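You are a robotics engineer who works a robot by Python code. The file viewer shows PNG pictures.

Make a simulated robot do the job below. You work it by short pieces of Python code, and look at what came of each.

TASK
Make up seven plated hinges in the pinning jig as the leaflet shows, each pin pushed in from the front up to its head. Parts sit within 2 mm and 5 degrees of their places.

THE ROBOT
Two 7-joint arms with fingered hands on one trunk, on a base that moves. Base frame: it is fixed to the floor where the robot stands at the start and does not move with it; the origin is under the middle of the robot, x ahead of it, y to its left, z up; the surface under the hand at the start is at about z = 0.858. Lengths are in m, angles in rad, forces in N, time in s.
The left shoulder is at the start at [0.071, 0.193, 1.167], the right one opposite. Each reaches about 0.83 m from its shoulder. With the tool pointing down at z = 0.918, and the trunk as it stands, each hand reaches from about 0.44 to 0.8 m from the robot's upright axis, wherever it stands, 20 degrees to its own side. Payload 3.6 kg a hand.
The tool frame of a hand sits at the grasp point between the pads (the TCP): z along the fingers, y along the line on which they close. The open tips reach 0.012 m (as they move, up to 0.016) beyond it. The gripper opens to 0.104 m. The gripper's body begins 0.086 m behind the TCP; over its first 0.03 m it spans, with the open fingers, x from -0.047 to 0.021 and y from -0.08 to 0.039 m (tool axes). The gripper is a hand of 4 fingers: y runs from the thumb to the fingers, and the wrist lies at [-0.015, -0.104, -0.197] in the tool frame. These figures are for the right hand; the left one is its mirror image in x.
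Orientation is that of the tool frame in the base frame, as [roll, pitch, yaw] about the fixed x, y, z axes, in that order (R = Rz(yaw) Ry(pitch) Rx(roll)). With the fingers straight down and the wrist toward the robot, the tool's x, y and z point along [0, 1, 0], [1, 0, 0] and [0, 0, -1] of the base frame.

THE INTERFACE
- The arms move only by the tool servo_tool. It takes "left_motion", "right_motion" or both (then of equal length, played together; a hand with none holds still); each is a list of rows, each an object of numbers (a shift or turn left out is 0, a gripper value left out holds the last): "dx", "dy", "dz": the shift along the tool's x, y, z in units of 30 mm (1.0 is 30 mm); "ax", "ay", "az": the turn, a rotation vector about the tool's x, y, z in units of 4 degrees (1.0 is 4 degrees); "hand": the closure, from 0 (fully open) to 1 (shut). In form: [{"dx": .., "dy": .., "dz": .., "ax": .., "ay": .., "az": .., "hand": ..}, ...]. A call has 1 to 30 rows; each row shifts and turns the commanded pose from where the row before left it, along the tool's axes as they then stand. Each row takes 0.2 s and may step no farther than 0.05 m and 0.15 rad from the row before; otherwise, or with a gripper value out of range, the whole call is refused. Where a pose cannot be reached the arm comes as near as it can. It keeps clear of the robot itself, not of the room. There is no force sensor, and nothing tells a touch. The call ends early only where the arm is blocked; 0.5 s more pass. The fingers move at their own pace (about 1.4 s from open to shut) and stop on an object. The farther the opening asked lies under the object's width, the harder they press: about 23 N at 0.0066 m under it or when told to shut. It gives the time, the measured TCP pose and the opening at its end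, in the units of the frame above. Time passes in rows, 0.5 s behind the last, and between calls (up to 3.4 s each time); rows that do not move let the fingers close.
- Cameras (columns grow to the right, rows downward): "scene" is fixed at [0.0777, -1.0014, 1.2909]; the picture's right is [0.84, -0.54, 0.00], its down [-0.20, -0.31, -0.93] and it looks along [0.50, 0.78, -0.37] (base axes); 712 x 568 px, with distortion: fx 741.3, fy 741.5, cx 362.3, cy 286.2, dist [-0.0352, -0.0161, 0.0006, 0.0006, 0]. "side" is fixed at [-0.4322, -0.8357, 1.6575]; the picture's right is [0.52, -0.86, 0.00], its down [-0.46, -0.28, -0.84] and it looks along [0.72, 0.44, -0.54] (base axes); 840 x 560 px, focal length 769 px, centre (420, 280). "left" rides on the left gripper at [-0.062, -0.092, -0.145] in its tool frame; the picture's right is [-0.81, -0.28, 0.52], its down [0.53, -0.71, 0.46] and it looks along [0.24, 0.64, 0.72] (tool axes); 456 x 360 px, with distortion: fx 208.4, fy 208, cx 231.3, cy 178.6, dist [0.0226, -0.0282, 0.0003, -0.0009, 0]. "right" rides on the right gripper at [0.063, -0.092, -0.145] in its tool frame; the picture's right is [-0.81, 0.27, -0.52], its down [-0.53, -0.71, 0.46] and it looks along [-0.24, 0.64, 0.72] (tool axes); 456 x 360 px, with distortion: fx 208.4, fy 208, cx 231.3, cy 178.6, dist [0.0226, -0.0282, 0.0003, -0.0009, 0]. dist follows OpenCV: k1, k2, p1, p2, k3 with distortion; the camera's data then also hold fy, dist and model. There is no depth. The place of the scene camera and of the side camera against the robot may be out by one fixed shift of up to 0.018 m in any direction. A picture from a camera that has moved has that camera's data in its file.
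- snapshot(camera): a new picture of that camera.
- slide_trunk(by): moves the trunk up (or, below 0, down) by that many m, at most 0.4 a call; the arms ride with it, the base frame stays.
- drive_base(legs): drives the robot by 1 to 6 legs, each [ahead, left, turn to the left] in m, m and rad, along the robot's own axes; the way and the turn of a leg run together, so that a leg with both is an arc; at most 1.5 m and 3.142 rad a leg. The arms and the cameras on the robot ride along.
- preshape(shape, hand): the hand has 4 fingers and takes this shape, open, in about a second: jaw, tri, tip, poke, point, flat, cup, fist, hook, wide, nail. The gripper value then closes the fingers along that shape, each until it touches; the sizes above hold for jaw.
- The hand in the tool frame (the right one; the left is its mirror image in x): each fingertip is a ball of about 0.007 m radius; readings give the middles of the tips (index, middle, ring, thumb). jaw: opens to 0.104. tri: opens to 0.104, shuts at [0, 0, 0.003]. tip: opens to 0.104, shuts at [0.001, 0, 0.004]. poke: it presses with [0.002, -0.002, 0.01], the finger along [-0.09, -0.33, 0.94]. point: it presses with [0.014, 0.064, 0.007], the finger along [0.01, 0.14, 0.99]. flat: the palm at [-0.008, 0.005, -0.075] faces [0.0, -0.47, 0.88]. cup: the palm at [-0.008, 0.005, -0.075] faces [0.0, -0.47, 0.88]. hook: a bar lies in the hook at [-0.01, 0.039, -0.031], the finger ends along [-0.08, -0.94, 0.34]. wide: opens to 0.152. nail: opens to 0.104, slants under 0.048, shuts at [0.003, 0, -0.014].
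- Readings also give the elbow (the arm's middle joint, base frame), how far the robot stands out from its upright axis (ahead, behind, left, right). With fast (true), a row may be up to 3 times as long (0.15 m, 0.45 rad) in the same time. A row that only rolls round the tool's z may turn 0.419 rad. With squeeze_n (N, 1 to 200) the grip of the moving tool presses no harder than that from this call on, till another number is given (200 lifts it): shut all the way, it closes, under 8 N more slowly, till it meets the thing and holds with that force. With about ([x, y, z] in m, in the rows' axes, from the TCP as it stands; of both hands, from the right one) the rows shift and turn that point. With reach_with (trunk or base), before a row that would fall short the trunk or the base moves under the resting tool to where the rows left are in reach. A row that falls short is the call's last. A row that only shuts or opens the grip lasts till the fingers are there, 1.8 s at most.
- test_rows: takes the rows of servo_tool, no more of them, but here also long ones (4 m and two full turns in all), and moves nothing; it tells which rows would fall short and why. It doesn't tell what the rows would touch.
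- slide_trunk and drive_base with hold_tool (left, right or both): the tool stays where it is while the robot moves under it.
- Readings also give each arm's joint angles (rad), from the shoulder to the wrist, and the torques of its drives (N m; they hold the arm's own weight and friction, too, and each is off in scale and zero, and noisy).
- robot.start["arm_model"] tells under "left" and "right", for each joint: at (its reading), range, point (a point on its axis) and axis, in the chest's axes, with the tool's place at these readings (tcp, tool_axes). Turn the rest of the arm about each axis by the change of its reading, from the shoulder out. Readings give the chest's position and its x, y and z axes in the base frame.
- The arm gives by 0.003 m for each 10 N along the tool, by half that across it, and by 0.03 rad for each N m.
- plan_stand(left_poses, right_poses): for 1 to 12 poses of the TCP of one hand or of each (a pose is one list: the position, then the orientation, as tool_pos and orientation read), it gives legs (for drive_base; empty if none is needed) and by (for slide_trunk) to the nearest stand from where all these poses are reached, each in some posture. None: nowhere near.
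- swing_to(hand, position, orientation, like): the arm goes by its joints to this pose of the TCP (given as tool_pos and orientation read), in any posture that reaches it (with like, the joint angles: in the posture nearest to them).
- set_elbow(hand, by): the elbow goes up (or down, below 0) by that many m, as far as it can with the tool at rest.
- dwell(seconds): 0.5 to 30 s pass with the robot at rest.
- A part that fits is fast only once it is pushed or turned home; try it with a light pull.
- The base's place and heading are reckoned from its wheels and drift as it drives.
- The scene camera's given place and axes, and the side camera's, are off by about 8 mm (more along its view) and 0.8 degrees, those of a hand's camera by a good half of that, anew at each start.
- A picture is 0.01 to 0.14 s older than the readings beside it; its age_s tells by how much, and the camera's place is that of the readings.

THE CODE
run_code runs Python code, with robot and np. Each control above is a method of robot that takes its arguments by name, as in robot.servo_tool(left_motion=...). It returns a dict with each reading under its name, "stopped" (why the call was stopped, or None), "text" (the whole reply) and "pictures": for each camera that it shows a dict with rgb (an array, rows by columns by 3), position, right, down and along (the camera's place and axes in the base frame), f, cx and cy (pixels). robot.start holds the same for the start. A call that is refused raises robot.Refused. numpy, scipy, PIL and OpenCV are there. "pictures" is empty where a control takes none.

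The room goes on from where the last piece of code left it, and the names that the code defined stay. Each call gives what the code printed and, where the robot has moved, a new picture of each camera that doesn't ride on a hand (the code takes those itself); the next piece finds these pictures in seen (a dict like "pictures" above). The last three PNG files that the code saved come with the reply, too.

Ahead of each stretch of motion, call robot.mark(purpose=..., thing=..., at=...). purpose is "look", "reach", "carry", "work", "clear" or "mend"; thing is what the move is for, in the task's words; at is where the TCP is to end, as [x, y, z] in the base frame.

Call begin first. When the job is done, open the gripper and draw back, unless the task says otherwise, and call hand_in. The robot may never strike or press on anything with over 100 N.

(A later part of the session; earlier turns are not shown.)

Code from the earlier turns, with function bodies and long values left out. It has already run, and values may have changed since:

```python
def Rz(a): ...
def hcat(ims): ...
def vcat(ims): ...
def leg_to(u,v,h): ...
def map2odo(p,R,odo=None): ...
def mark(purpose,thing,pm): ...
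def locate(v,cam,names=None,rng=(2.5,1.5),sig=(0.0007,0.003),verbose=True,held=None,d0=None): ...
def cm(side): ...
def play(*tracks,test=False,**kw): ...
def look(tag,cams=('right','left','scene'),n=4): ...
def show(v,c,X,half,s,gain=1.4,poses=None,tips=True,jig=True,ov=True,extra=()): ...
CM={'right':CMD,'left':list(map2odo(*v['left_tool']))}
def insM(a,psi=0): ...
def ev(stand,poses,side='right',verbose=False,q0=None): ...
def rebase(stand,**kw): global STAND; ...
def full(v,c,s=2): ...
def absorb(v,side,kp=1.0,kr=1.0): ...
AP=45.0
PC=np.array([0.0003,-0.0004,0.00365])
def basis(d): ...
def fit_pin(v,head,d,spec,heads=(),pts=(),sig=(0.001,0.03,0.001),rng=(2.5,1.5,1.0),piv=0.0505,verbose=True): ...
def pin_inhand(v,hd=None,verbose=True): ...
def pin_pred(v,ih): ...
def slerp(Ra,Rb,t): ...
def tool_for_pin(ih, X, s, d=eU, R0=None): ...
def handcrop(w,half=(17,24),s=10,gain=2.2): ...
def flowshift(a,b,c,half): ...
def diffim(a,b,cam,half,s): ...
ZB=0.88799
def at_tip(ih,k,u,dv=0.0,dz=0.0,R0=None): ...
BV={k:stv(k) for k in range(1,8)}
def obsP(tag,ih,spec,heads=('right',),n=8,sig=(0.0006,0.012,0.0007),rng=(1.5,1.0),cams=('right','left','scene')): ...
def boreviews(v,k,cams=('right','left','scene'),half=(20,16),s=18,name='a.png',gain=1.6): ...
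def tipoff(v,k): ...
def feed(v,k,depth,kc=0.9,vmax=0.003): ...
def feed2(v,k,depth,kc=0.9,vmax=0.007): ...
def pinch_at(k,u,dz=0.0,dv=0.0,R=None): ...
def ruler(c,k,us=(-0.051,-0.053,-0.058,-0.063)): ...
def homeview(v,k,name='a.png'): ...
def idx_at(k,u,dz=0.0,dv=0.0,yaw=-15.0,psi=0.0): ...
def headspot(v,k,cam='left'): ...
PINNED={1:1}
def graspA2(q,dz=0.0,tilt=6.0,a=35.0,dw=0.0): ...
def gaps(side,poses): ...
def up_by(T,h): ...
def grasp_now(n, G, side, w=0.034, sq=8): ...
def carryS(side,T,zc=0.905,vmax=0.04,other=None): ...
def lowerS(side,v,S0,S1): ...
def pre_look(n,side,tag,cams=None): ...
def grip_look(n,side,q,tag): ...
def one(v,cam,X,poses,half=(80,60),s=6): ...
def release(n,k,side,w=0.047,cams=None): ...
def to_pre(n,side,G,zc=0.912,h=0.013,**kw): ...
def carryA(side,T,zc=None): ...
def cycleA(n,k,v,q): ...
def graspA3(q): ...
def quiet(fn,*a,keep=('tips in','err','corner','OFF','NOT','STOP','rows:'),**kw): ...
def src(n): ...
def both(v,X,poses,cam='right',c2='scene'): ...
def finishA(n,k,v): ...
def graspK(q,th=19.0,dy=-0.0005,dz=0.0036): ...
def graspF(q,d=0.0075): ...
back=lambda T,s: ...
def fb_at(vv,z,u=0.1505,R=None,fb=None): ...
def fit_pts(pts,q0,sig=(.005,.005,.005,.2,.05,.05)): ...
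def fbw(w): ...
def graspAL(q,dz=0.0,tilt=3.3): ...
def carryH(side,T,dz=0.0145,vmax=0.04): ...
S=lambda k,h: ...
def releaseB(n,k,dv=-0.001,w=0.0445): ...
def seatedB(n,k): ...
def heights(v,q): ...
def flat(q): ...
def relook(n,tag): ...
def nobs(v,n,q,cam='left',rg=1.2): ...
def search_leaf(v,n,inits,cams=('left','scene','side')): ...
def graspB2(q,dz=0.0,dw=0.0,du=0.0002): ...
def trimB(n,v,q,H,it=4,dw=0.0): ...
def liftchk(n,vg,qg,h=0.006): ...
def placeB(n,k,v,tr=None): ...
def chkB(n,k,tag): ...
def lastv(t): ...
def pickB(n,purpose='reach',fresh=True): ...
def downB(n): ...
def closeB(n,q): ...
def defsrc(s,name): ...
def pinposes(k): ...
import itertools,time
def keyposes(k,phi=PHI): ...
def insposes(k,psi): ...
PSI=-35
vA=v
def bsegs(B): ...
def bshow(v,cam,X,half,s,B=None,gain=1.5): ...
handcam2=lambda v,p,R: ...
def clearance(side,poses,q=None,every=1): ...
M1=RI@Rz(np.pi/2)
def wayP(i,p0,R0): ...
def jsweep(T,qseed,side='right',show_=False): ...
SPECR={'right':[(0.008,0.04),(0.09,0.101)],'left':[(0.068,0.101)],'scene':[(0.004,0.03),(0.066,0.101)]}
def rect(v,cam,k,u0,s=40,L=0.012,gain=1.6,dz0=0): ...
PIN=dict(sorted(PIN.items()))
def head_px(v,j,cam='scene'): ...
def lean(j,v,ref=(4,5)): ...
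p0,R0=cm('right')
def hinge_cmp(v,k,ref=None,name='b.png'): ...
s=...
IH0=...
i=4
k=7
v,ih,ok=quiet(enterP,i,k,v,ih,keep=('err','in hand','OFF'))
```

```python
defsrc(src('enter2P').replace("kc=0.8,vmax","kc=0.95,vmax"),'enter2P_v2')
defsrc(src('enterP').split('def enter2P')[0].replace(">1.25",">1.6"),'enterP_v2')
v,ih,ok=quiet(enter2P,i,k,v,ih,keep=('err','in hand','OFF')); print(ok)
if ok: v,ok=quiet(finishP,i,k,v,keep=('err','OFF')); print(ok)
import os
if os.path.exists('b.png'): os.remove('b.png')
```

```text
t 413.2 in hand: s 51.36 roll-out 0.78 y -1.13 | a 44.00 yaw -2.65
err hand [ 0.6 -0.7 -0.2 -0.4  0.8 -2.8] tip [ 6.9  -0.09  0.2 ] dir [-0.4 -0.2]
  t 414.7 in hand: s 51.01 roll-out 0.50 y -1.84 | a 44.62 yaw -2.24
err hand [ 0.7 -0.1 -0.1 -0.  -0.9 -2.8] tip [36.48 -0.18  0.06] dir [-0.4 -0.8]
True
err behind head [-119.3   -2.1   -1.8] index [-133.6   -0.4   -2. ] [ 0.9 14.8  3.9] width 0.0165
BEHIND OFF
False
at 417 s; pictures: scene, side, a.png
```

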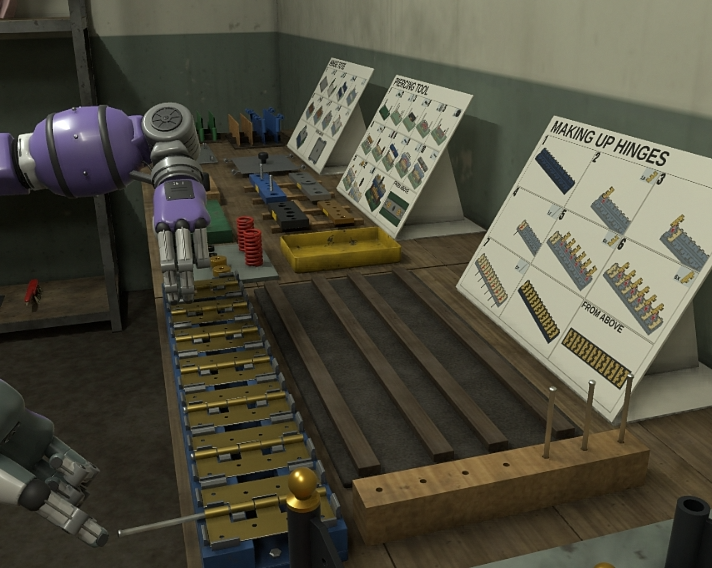

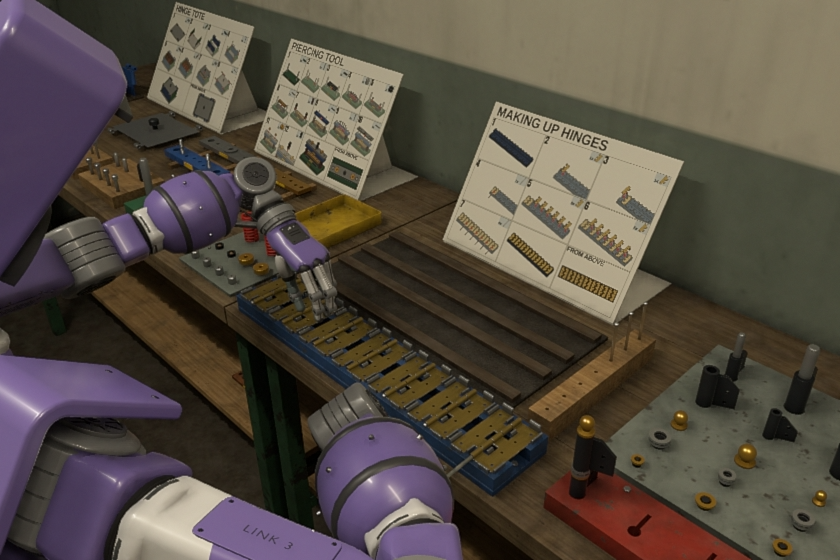

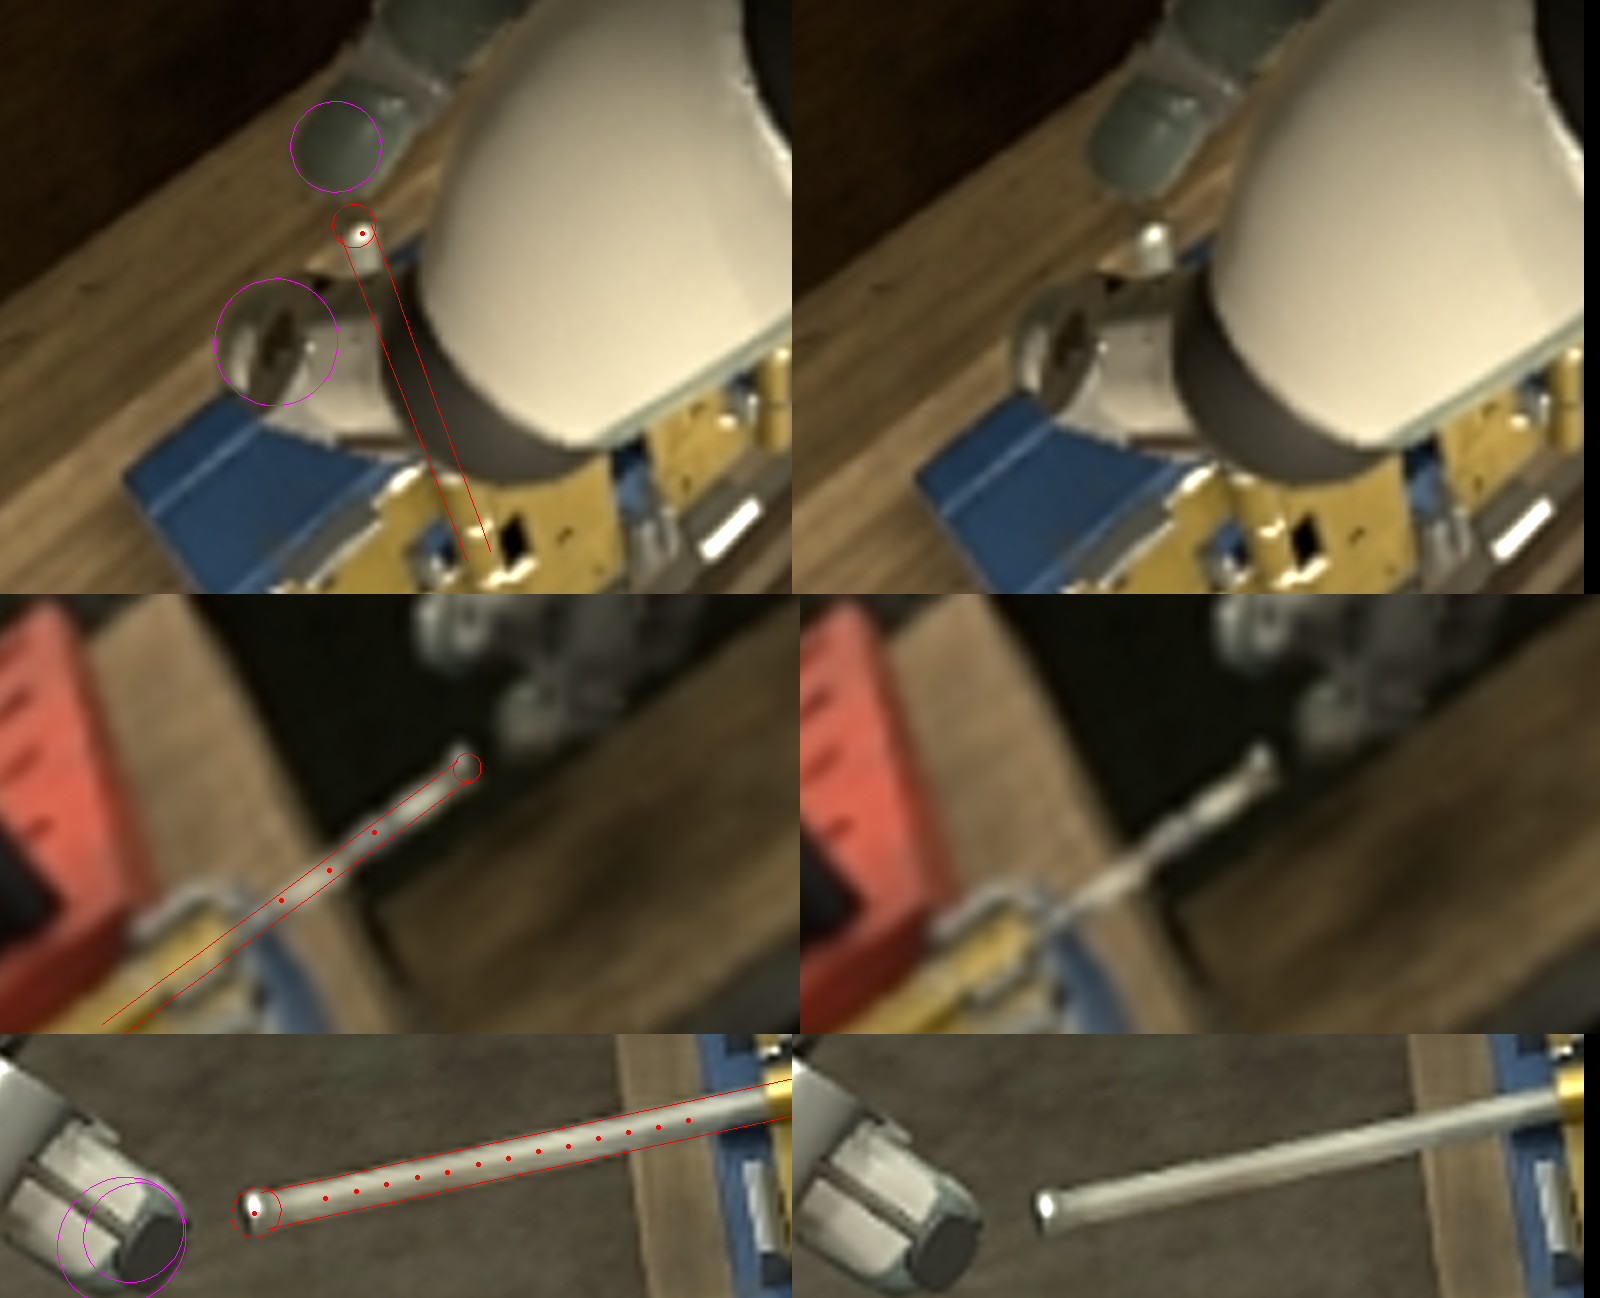

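```python
s='''
def finishP(i,k,v):
    v=behindP(i,k,v); h,d=v['pin']; p,R=toolv(v,'right'); X=p+R@IDX
    if not(-0.1235<h[0]<-0.115 and abs(h[1]-BV[k])<0.0028 and -0.0035<h[2]-ZB<0.001 and np.abs((X-h)[1:]).max()<0.004): print('BEHIND OFF'); return v,False
    return finish2P(i,k,v)
def finish2P(i,k,v):
    v=pushP(i,k,v); hp=headpos(v,k,-0.0645,rg=0.0065); print('err head',hp); import shutil; shutil.copy('a.png','b.png')
    if not(hp[1]>70 and hp[0]>-67.5): print('PUSH OFF'); return v,False
    v=homeP(i,k,v,u=-0.0600,dz=0.0040); return v,True
'''
defsrc(s,'finishP_v3')
v,ok=quiet(finish2P,i,k,v,keep=('err','OFF')); print(ok); os.remove('b.png')
```

```text
err pushPin4 index [-74.7   1.   -0.2] lag [-0.3  1.  -0.7] [12.01, 4.14, 8.82, 1.44, -0.45, 0.3, -0.09]
err head (np.float64(-64.0), 170)
err homePin4 index [-60.2   0.3   4.2] lag [-0.2  0.   0.1] [12.65, 4.14, 8.73, 1.37, -0.35, 0.52, -0.15]
True
at 421 s; pictures: scene, side, a.png
```

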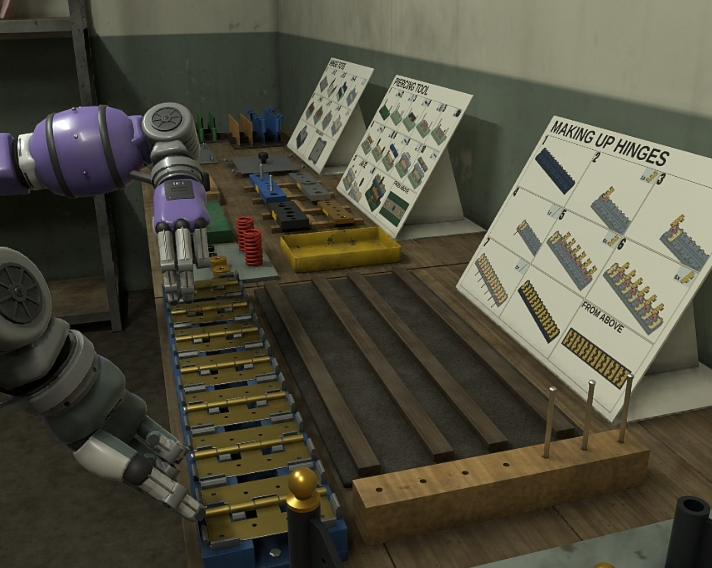

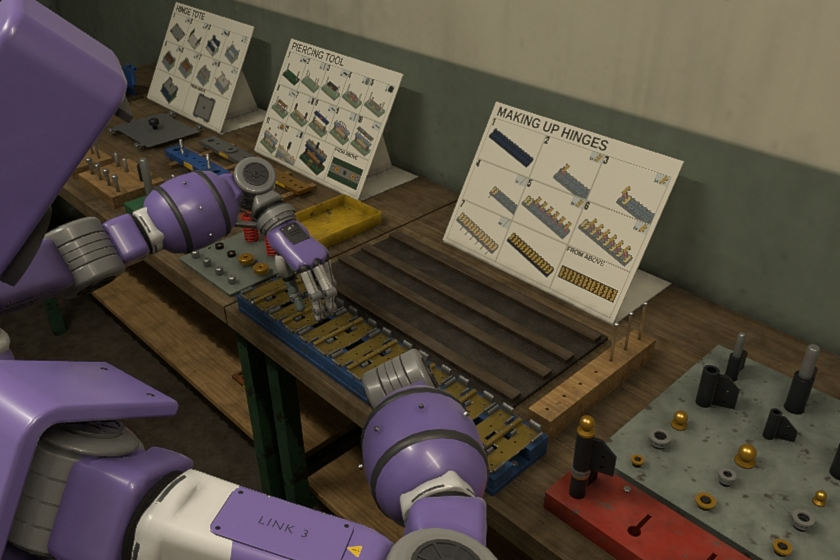

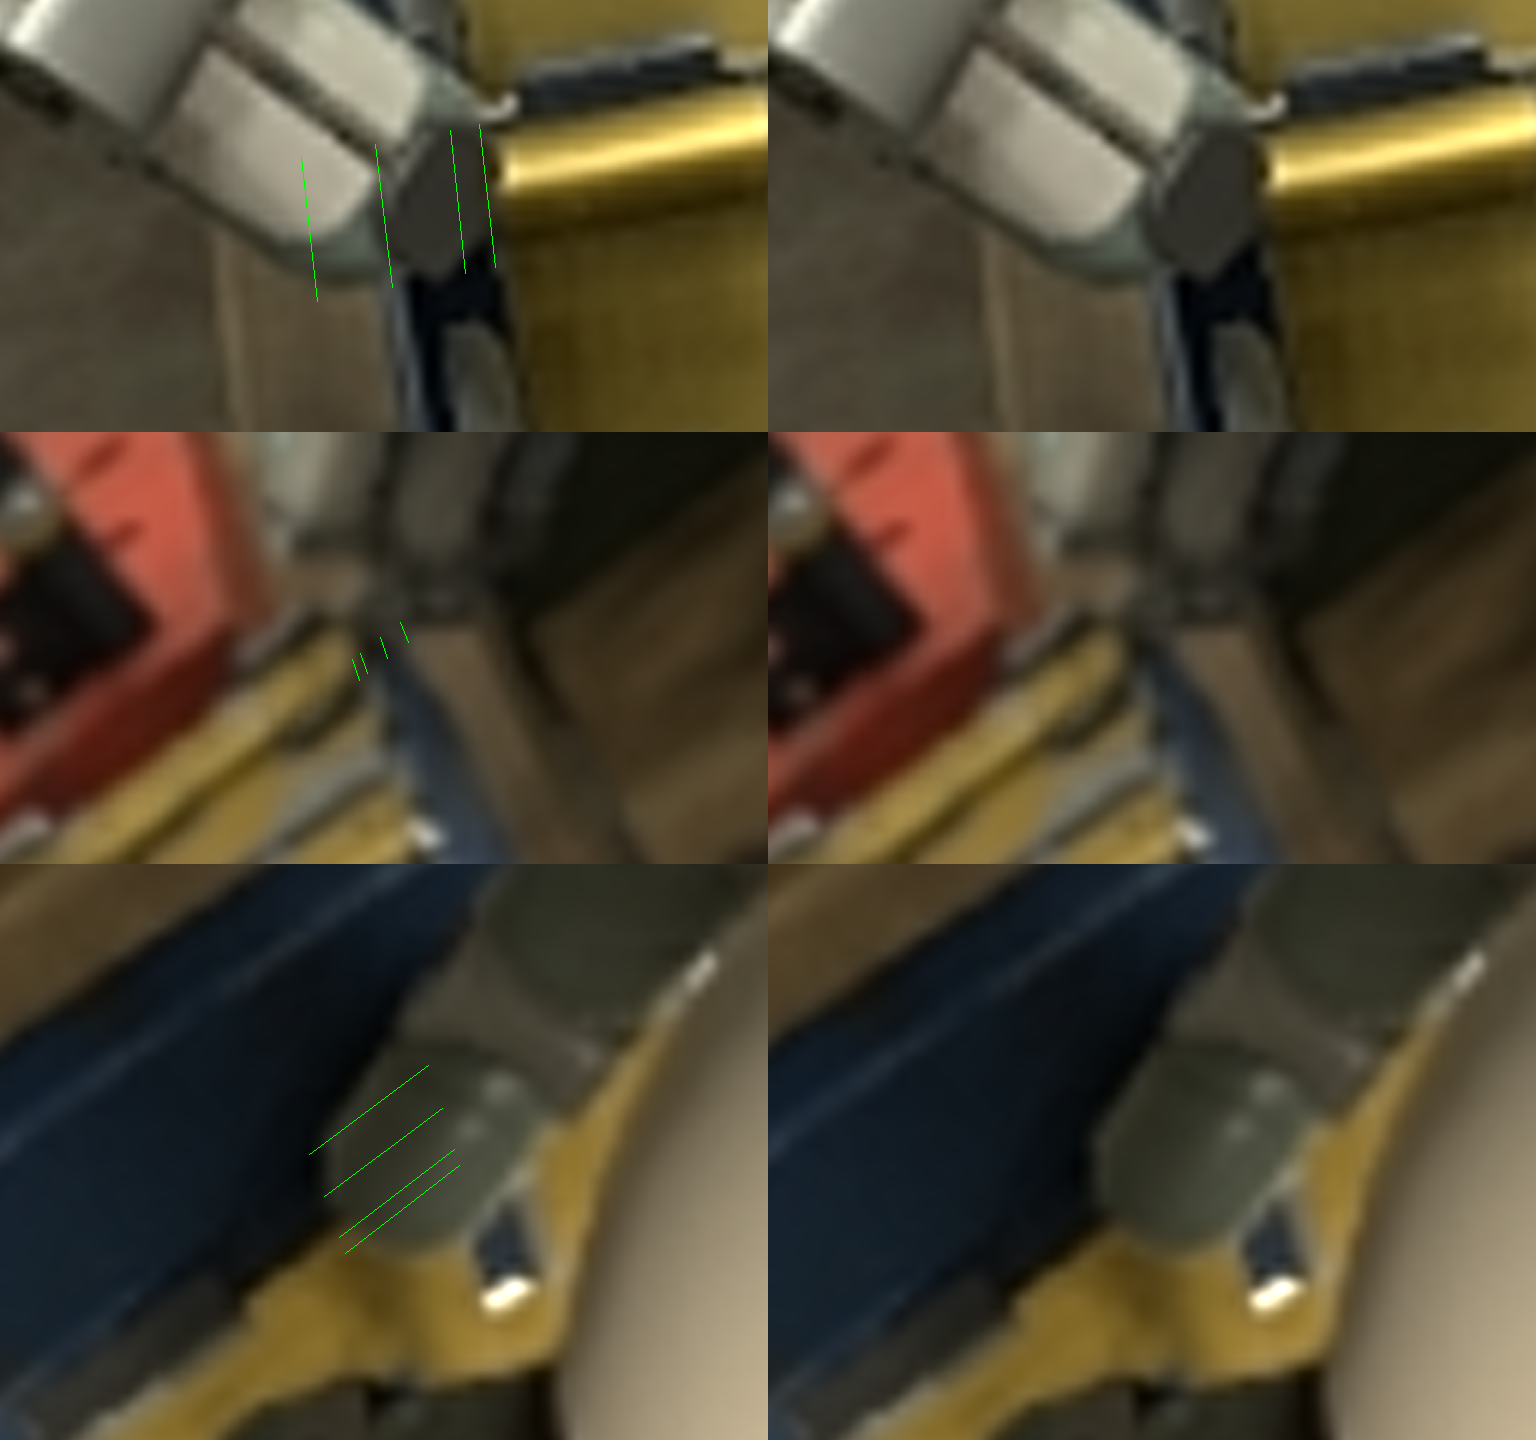

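```python
p0,R0=cm('right'); E=(np.array([-0.112,p0[1]+0.005,0.975]),R0); mark('clear','pin',E[0])
a=plan2([(p0,R0),(p0+[-0.022,0,0.003],R0),E],vmax=0.035,blend=0.005,vstart=0.003,vend=0.008,acc=0.011); play(('right',[map2odo(*x) for x in a],{}))
v=look('offPin4',('scene',),n=8); print(headspot(v,7,'scene'),[headpos(v,kk,-0.055,rg=0.004) for kk in (5,6,7)]); hinge_cmp(v,7,name='a.png')
for t,kk in (('hovPin2',5),('nearPin2',5),('hovPin3',6),('nearPin3',6),('hovPin4',7),('nearPin4',7)):
    y=dict(lastv(t)); e0=tipoff(y,kk); fit_pin(y,*pin_pred(y,IH0),{k_:SPECR[k_] for k_ in ('right','scene')},heads=('right',),sig=(0.0009,0.03,0.001),rng=(2.5,1.5,1.0),verbose=False); print(t,np.round((tipoff(y,kk)-e0)*1000,2))
```

```text
right t 422.7 tcp [-117.1 -264.8  974.8] meas-cmd mm [-5.1  2.  -0.2] mrad [-1.2  1.3 -4.2] width 15.1 elbow [-0.38 -0.51  1.14]
   q [1.55, 1.4, -1.04, 2.36, 1.09, -1.24, -0.88] tips [[-0.8, 14.5, 3.1], [-9.2, -4.2, -46.7], [0.2, -16.0, 3.5]]
(np.float64(-53.4), 218) [(np.float64(-53.3), 181), (np.float64(-53.0), 171), (np.float64(-53.4), 188)]
hovPin2 [-0.07  0.52 -0.39]
nearPin2 [-0.    0.75 -0.58]
hovPin3 [ 0.04  0.33 -0.28]
nearPin3 [-0.33  0.54 -0.5 ]
hovPin4 [-0.01  0.38 -0.37]
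nearPin4 [-0.25  0.53 -0.5 ]
at 423 s; pictures: scene, side, a.png
```

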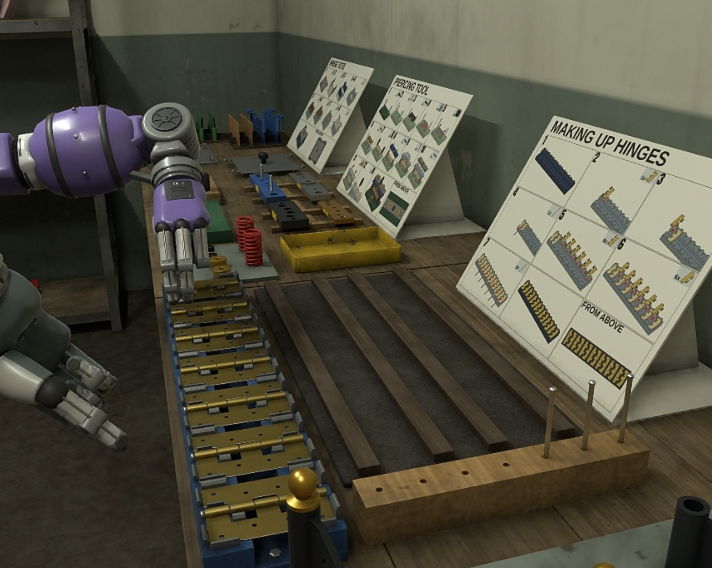

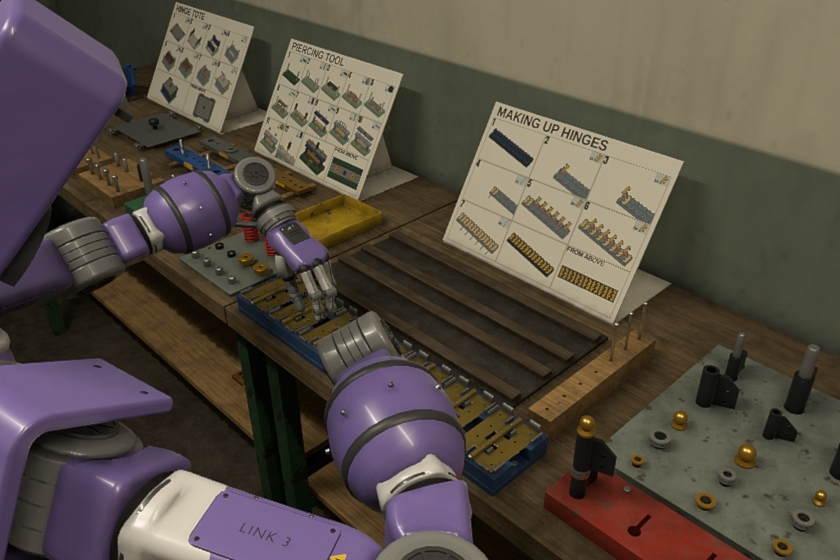

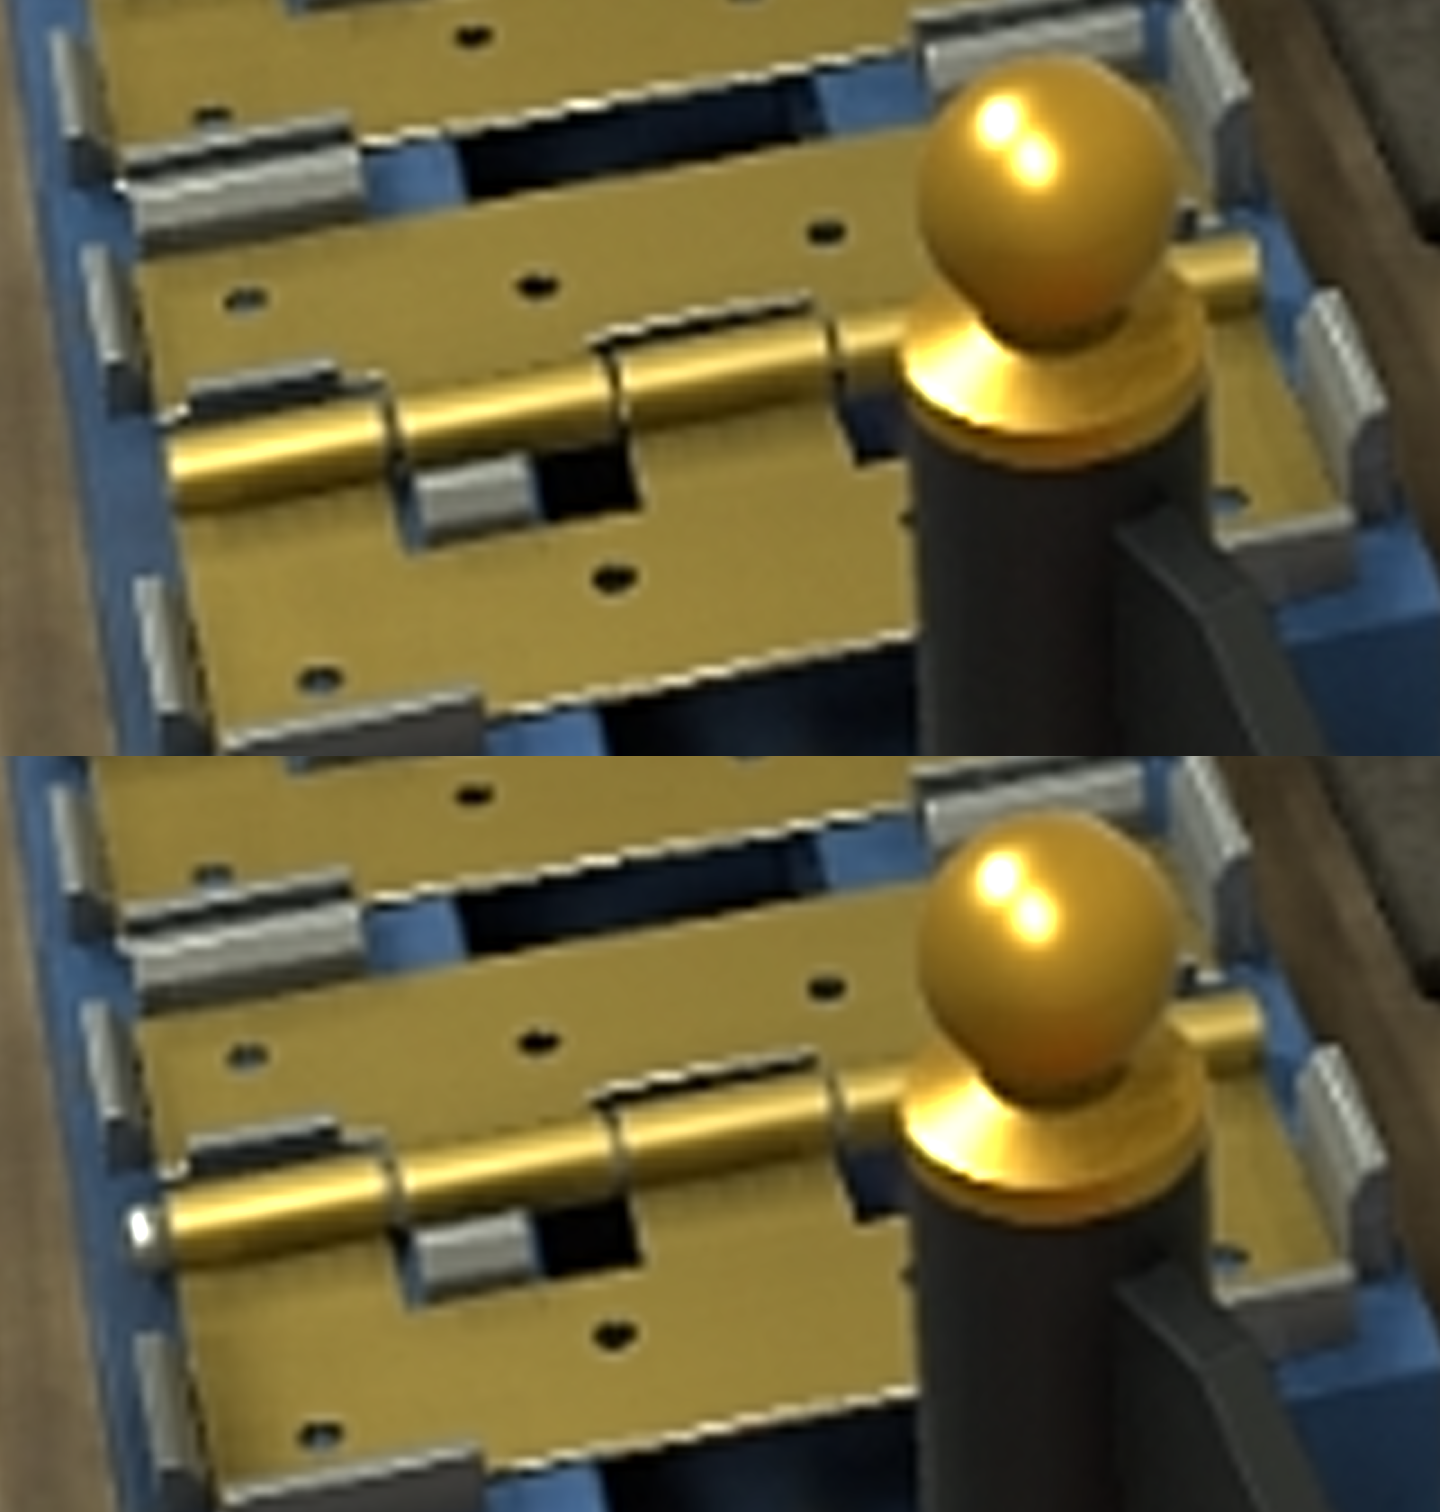

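```python
PINNED[7]=4
SB=(-0.53,-0.10,0.37)
print([ev(SB,[gripT(i)]) for i in (5,6,7)],[ev(SB,insposes(k,PSI)) for k in (2,3,4)],leg_to(*SB))
mark('reach','pin',gripT(5)[0])
rebase(SB)
v=look('standB',('right','left','scene'),n=4)
locate(v,'left',rng=(10,6,3,1.5),sig=(0.006,0.012)); locate(v,'right',rng=(10,6,3,1.5),sig=(0.006,0.012))
hcat([full(v,'right'),full(v,'left')]).save('a.png')
```

```text
[0.62, 0.74, 0.45] [0.28, 0.41, 0.18] [[0.07913344108667503, -0.06729697414278832, 0.17016611718130753]]
right t 424.3 tcp [   4.9 -215.3  976.2] meas-cmd mm [-8.5  2.9  1.2] mrad [-2.7  1.3 -2.7] width 15.1 elbow [-0.22 -0.51  1.15]
   q [1.55, 1.4, -1.04, 2.36, 1.09, -1.24, -0.87] tips [[-0.8, 14.5, 3.1], [-9.2, -4.2, -46.7], [0.2, -16.0, 3.5]]
left t 424.3 tcp [ 17.  158.2 946. ] meas-cmd mm [-4.2  2.6  1.1] mrad [-0.9  0.2 -8.9] width 47.4 elbow [-0.28  0.26  1.09]
   q [1.74, 0.25, -0.87, 0.71, 1.8, -1.58, -1.41] tips [[-9.0, 30.4, 3.2], [8.1, 31.2, 4.7], [0.3, -31.4, 4.1]]
base [-0.528 -0.101  0.   ] 21.36
left seen-prior mm [-0.83 -1.48  0.99] mrad [ 0.9  3.8 -9.2] sd [0.24 0.08 0.22 1.14 3.84 0.86] n 262 640 rms 1.18
right seen-prior mm [-3.67 -2.01  0.42] mrad [-0.6 -2.5 -4.8] sd [0.32 0.09 0.21 0.86 3.65 0.77] n 275 614 rms 1.01
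at 424 s; pictures: scene, side, a.png
```

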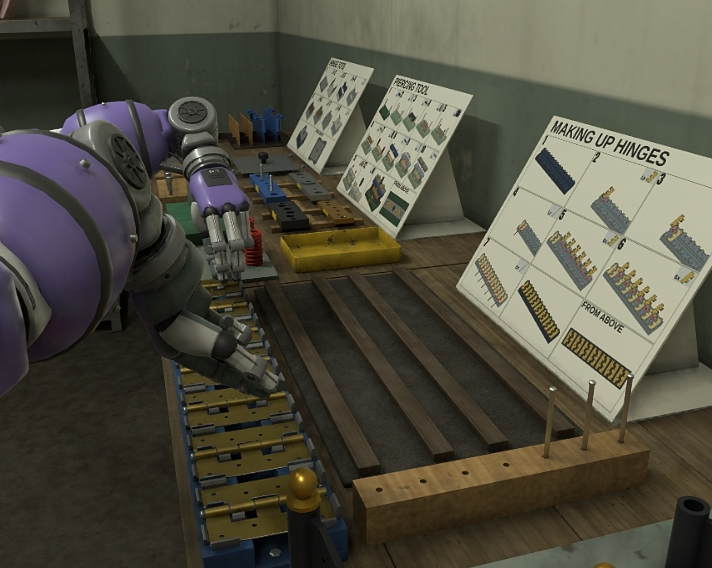

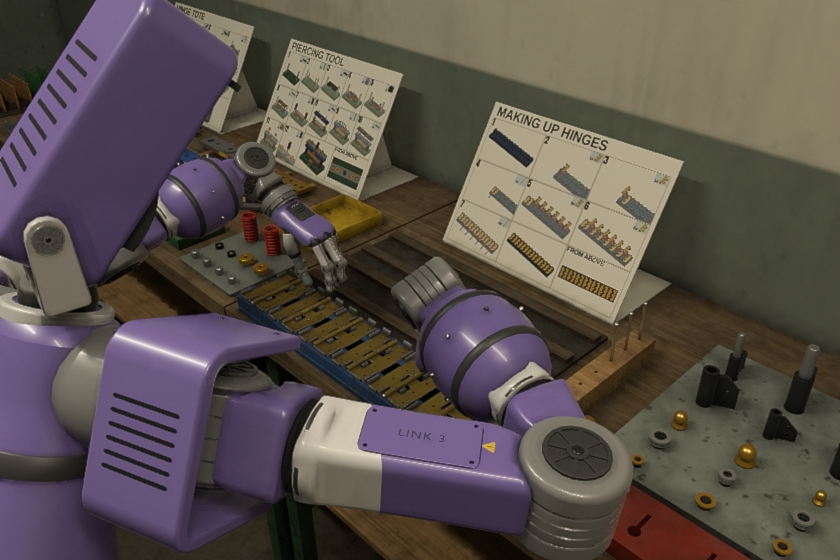

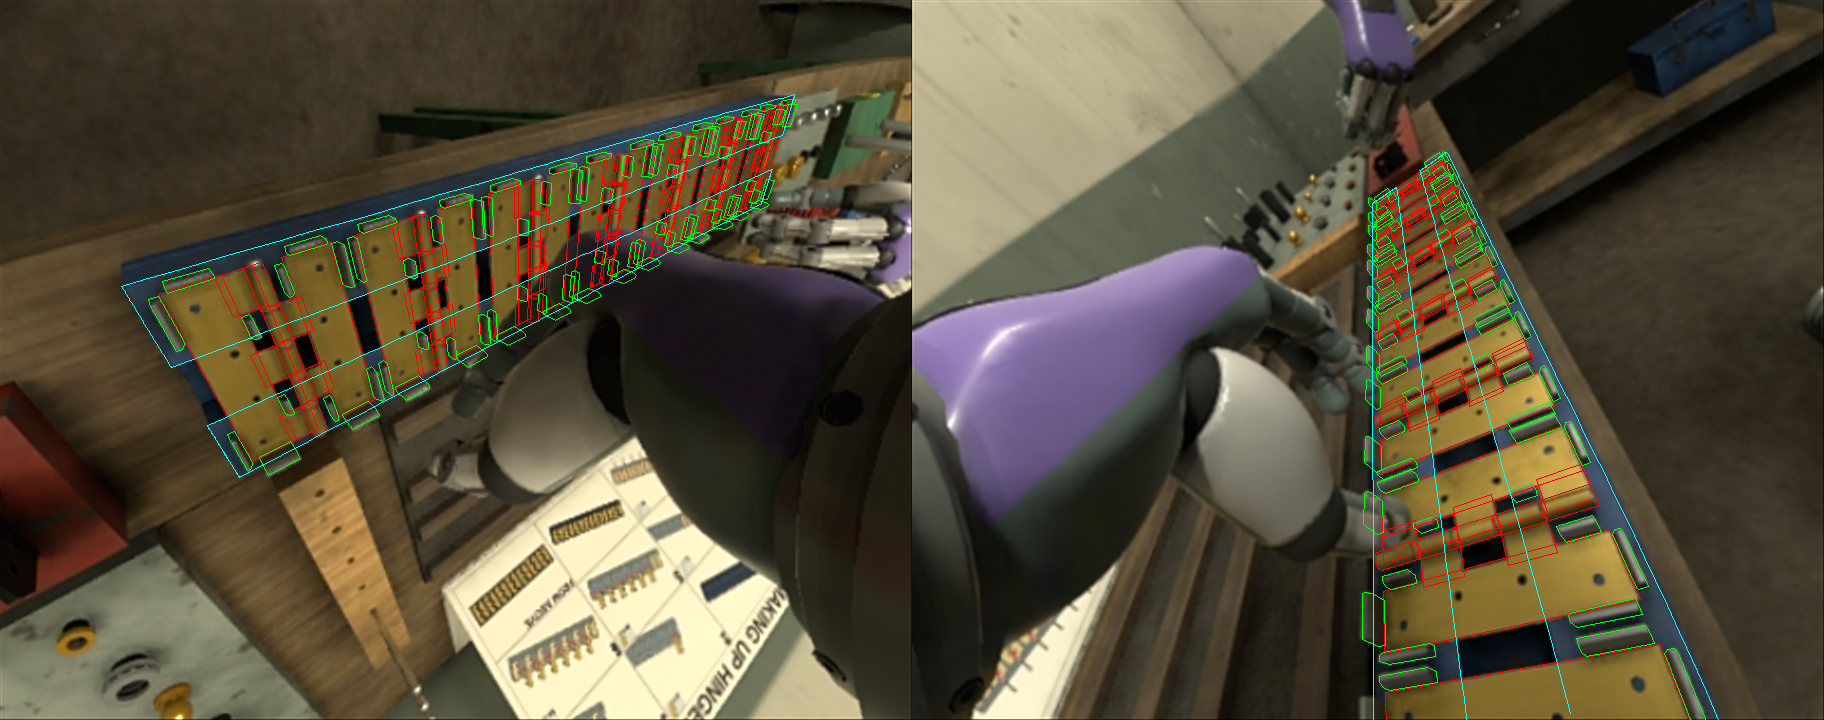

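```python
absorb(v,'right',0.95,[.3,.3,.8]); absorb(v,'left',0.95,[.3,.3,.8]); vB=v
print([np.round(lean(j,look('lean',('scene','side'),n=6),None),2) for j in (5,6,7)])
i=5; T=gripT(i); h=T[1]@OUT; PRE=(T[0]-0.017*h,T[1]); p0,R0=cm('right')
pl,Rl=cm('left'); PL_=(np.array([-0.20,0.42,0.985]),Rz(0.35)@Rl)
trl=track2('left',[(pl+[-0.02,0.025,0.03],Rl),PL_],vmax=0.045,blend=0.01); print('left',len(trl[1]),clearance('left',trl[1]))
for mid in ([0.05,-0.17,0.99],[0.06,-0.13,0.99],[0.09,-0.15,0.99],[0.02,-0.15,0.99]):
    w=[(np.array(mid),M1),(PRE[0]+[-0.045,-0.002,0.04],T[1]),(PRE[0]-0.012*h+[0,0,0.003],T[1]),PRE]
    a=plan2([(p0,R0)]+w,vmax=0.055,wmax=0.27,acc=0.014,blend=0.007,vstart=0.006,vend=0.005); tr=('right',[map2odo(*x) for x in a],{})
    print(mid,len(a),gaps('right',tr[1]),clearance('right',tr[1])); play(tr,trl,test=True,fast=True)
```

```text
[array([0.23, 0.21]), array([-0.14,  0.1 ]), array([1.55, 0.34])]
left 11 {'arm_post': 631, 'margin': np.float64(0.39), 'err': np.float64(0.0), 'dq': np.float64(0.14), 'q': [1.5, 1.14, -0.77, 1.19, 2.16, -1.61, -1.39], 'elbow': [-0.51, 0.41, 1.11]}
[0.05, -0.17, 0.99] 18 {'post': 73, 'pins': 9} {'arm_post': 48, 'margin': np.float64(0.06), 'err': np.float64(0.0), 'dq': np.float64(0.41), 'q': [1.11, 0.64, -0.37, 1.47, -0.12, -1.47, 2.16], 'elbow': [-0.17, -0.36, 0.98]}
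18 rows: every row is in reach
[0.06, -0.13, 0.99] 18 {'post': 73, 'pins': 9} {'arm_post': 66, 'margin': np.float64(0.09), 'err': np.float64(0.0), 'dq': np.float64(0.38), 'q': [1.06, 0.49, -0.16, 1.47, -0.28, -1.44, 1.99], 'elbow': [-0.18, -0.32, 0.95]}
18 rows: every row is in reach
[0.09, -0.15, 0.99] 18 {'post': 73, 'pins': 9} {'arm_post': 60, 'margin': np.float64(0.15), 'err': np.float64(0.0), 'dq': np.float64(0.38), 'q': [1.07, 0.54, -0.23, 1.47, -0.23, -1.45, 2.04], 'elbow': [-0.18, -0.33, 0.96]}
18 rows: every row is in reach
[0.02, -0.15, 0.99] 18 {'post': 73, 'pins': 9} {'arm_post': 56, 'margin': np.float64(0.0), 'err': np.float64(0.0082), 'dq': np.float64(0.4), 'q': [1.08, 0.57, -0.27, 1.47, -0.19, -1.46, 2.08], 'elbow': [-0.18, -0.34, 0.96]}
18 rows: right hand would fall short: row 7, 8, 9, 10 (row 7: joint 4 at its end (1 is at the shoulder); short by 0.008 m and 0.279 rad; another posture of the arm reaches the last pose; with reach_with the robot looks for a place from which the rows are in reach)
at 424 s; pictures: scene, side
```

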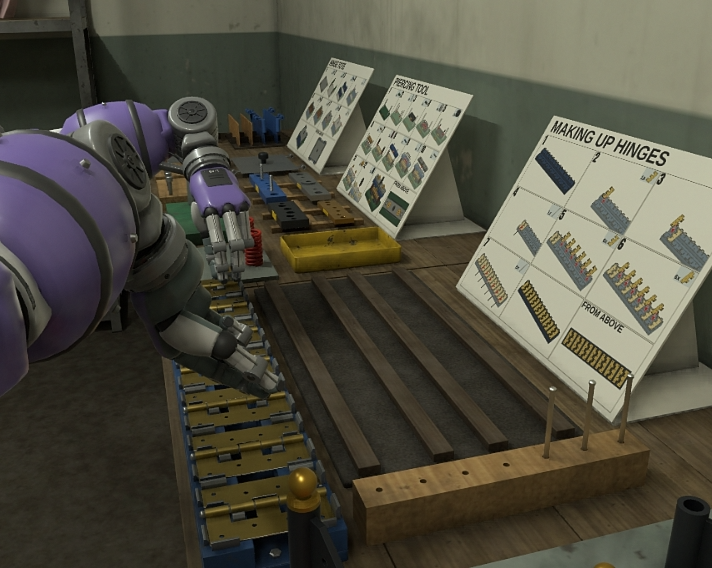

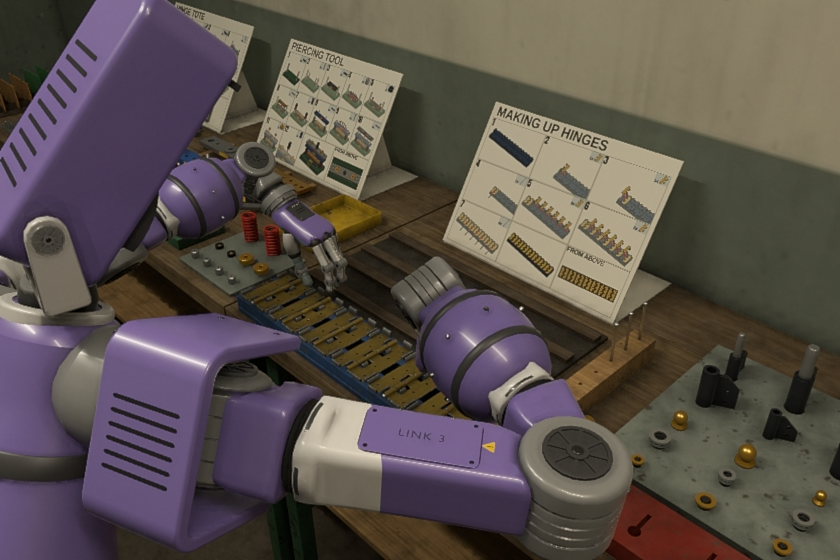

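```python
PHI=3
w=[(np.array([0.10,-0.14,0.99]),M1)]
T=gripT(i); h=T[1]@OUT; PRE=(T[0]-0.017*h,T[1])
w+=[(PRE[0]+[-0.045,0.004,0.04],T[1]),(PRE[0]-0.012*h+[0,0,0.003],T[1]),PRE]
a=plan2([(p0,R0)]+w,vmax=0.055,wmax=0.27,acc=0.014,blend=0.007,vstart=0.006,vend=0.005); tr=('right',[map2odo(*x) for x in a],{})
g=gaps('right',tr[1]); cl=clearance('right',tr[1]); print(len(a),g,cl); r=play(tr,trl,test=True,fast=True)
if 'every row' in r['text'] and cl['arm_post']>55 and cl['margin']>0.1:
    mark('reach','pin',T[0]); play(tr,trl,fast=True)
    v=look('prePin%d'%i,('right','scene'),n=6); locateP(v,i,rngs=(6,3,1.5),sig=(0.003,0.005)); pin_err(v,i)
    bshow(v,'right',PIN[i]['foot']+[0.03,0,0.015],(100,70),5).save('b.png'); print(clearance('right',[tuple(CM['right'])]))
```

```text
18 {'post': 85, 'pins': 9} {'arm_post': 98, 'margin': np.float64(0.17), 'err': np.float64(0.0), 'dq': np.float64(0.38), 'q': [1.12, 0.33, -0.07, 1.38, -0.51, -1.49, 2.01], 'elbow': [-0.18, -0.27, 0.95]}
18 rows: every row is in reach
right t 428.3 tcp [ 231.4 -271.9  912.8] meas-cmd mm [-4.6  5.4 -0.2] mrad [ 0.1  5.7 -1.8] width 15.1 elbow [-0.16 -0.32  0.97]
   q [1.17, 0.55, -0.39, 1.41, -0.24, -1.61, 2.24] tips [[-0.8, 14.5, 3.1], [-9.2, -4.2, -46.7], [0.2, -16.0, 3.5]]
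left t 428.3 tcp [-201.   424.9  987. ] meas-cmd mm [-1.   4.9  2. ] mrad [ 2.7 -5.1 -2.5] width 47.4 elbow [-0.5   0.41  1.09]
   q [1.4, 1.09, -0.56, 1.18, 2.05, -1.7, -1.36] tips [[-9.0, 30.4, 3.2], [8.1, 31.2, 4.7], [0.3, -31.4, 4.1]]
err locP [0.57 2.2  0.49 3.51 1.73 1.99] sd [0.4  0.38 0.64] {'L': 33, 'R': 11, 'B': 6, 'S': 20} rms 0.15 heads [[-0.2, 0.5], [0.6, -0.2], [-0.1, 0.0]]
err pin [16.47  2.21  0.48] shaft resid [0.19 0.27 0.06 0.13 0.2  0.19]
{'arm_post': 73, 'margin': np.float64(0.43), 'err': np.float64(0.0), 'dq': np.float64(0.05), 'q': [1.16, 0.53, -0.35, 1.39, -0.27, -1.58, 2.2], 'elbow': [-0.16, -0.32, 0.97]}
at 428 s; pictures: scene, side, b.png
```

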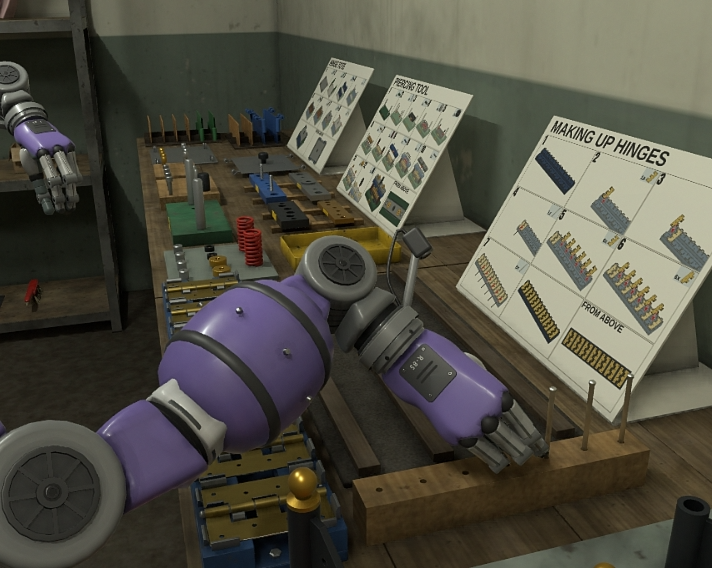

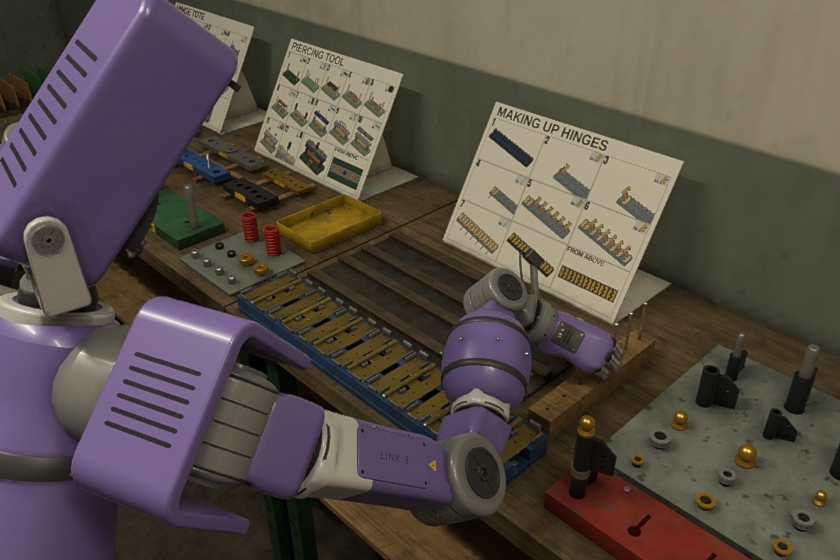

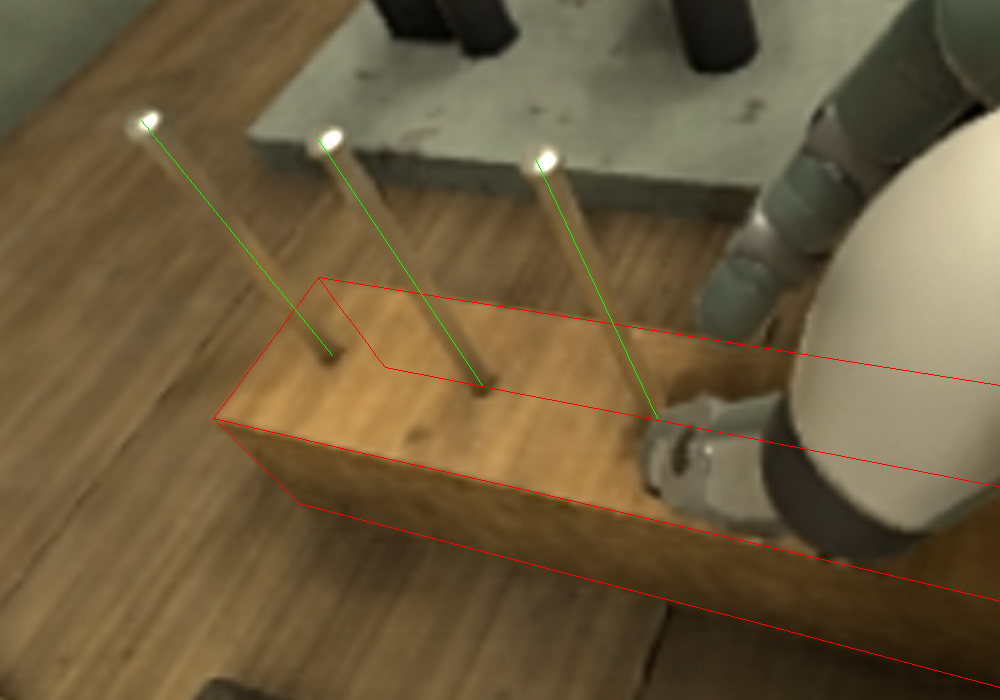

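```python
SPECR={'right':[(0.008,0.04),(0.09,0.101)],'scene':[(0.004,0.03),(0.066,0.101)]}
SPECE={'right':[(0.008,0.04)],'scene':[(0.004,0.03),(0.066,0.092)]}
s=src('seeP'); s=s[s.index('def seeP'):]
s=s.replace("('right','left','scene')","('right','scene')").replace("    locate(v,'left',rng=(3,1.5),sig=(0.002,0.006),verbose=False,d0=LD[0]); LD[0]=v['left_d'].copy()\n","").replace("('left',(40,16),10),","").replace("; ih2=pin_inhand(v)","; v['pin']=(v['pin'][0]+[0,-0.0002,0.00015],v['pin'][1]); ih2=pin_inhand(v)")
assert "'left'" not in s; defsrc(s,'seeP_v2')
s=src('behindP'); s=s[s.index('def behindP'):]
s=s.replace("('right','left','scene')","('right','scene')").replace("; locate(v,'left',rng=(3,1.5),sig=(0.002,0.006),verbose=False,d0=LD[0])","").replace(",'left':[(0.02,0.06)]","").replace("pinshow(v,'left',X,(40,22),10),","")
assert "'left'" not in s; defsrc(s,'behindP_v3')
s=src('seeI'); s=s[s.index('def seeI'):]
s=s.replace("('right','left','scene')","('right','scene')").replace("; locate(v,'left',rng=(3,1.5),sig=(0.002,0.006),verbose=False,d0=LD[0])","").replace("('left',(32,18),12),","")
assert "'left'" not in s; defsrc(s,'seeI_v2')
def bestmid(i,k):
    T=gripT(i); Hv=at_tip(IH0,k,-0.063,R0=insM(AP,PSI)); out=[]
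    for mid in itertools.product((0.04,0.08,0.12),(-0.12+0.4*BV[k],-0.07+0.4*BV[k],-0.02+0.4*BV[k]),(0.99,)):
        w=[(T[0]+[0,0,0.056],T[1]),(np.array(mid),M1),(Hv[0]+[-0.008,0,0.035],Hv[1]),Hv]
        a=plan2([T]+w,vmax=0.05,wmax=0.24,acc=0.012,blend=0.006); cl=clearance('right',[map2odo(*x) for x in a]); out.append((cl['margin'] if cl['err']<0.002 else -1,-len(a),mid,cl['arm_post']))
    return sorted(out,reverse=True)
k=4; bm=bestmid(i,k); print(bm[:5])
```

```text
[(np.float64(0.09), -20, (0.12, -0.12, 0.99), 72), (np.float64(0.08), -20, (0.12, -0.07, 0.99), 72), (np.float64(0.07), -20, (0.12, -0.02, 0.99), 72), (np.float64(0.06), -20, (0.08, -0.12, 0.99), 72), (np.float64(0.04), -20, (0.08, -0.07, 0.99), 72)]
at 428 s; pictures: none, as the robot has not moved
```

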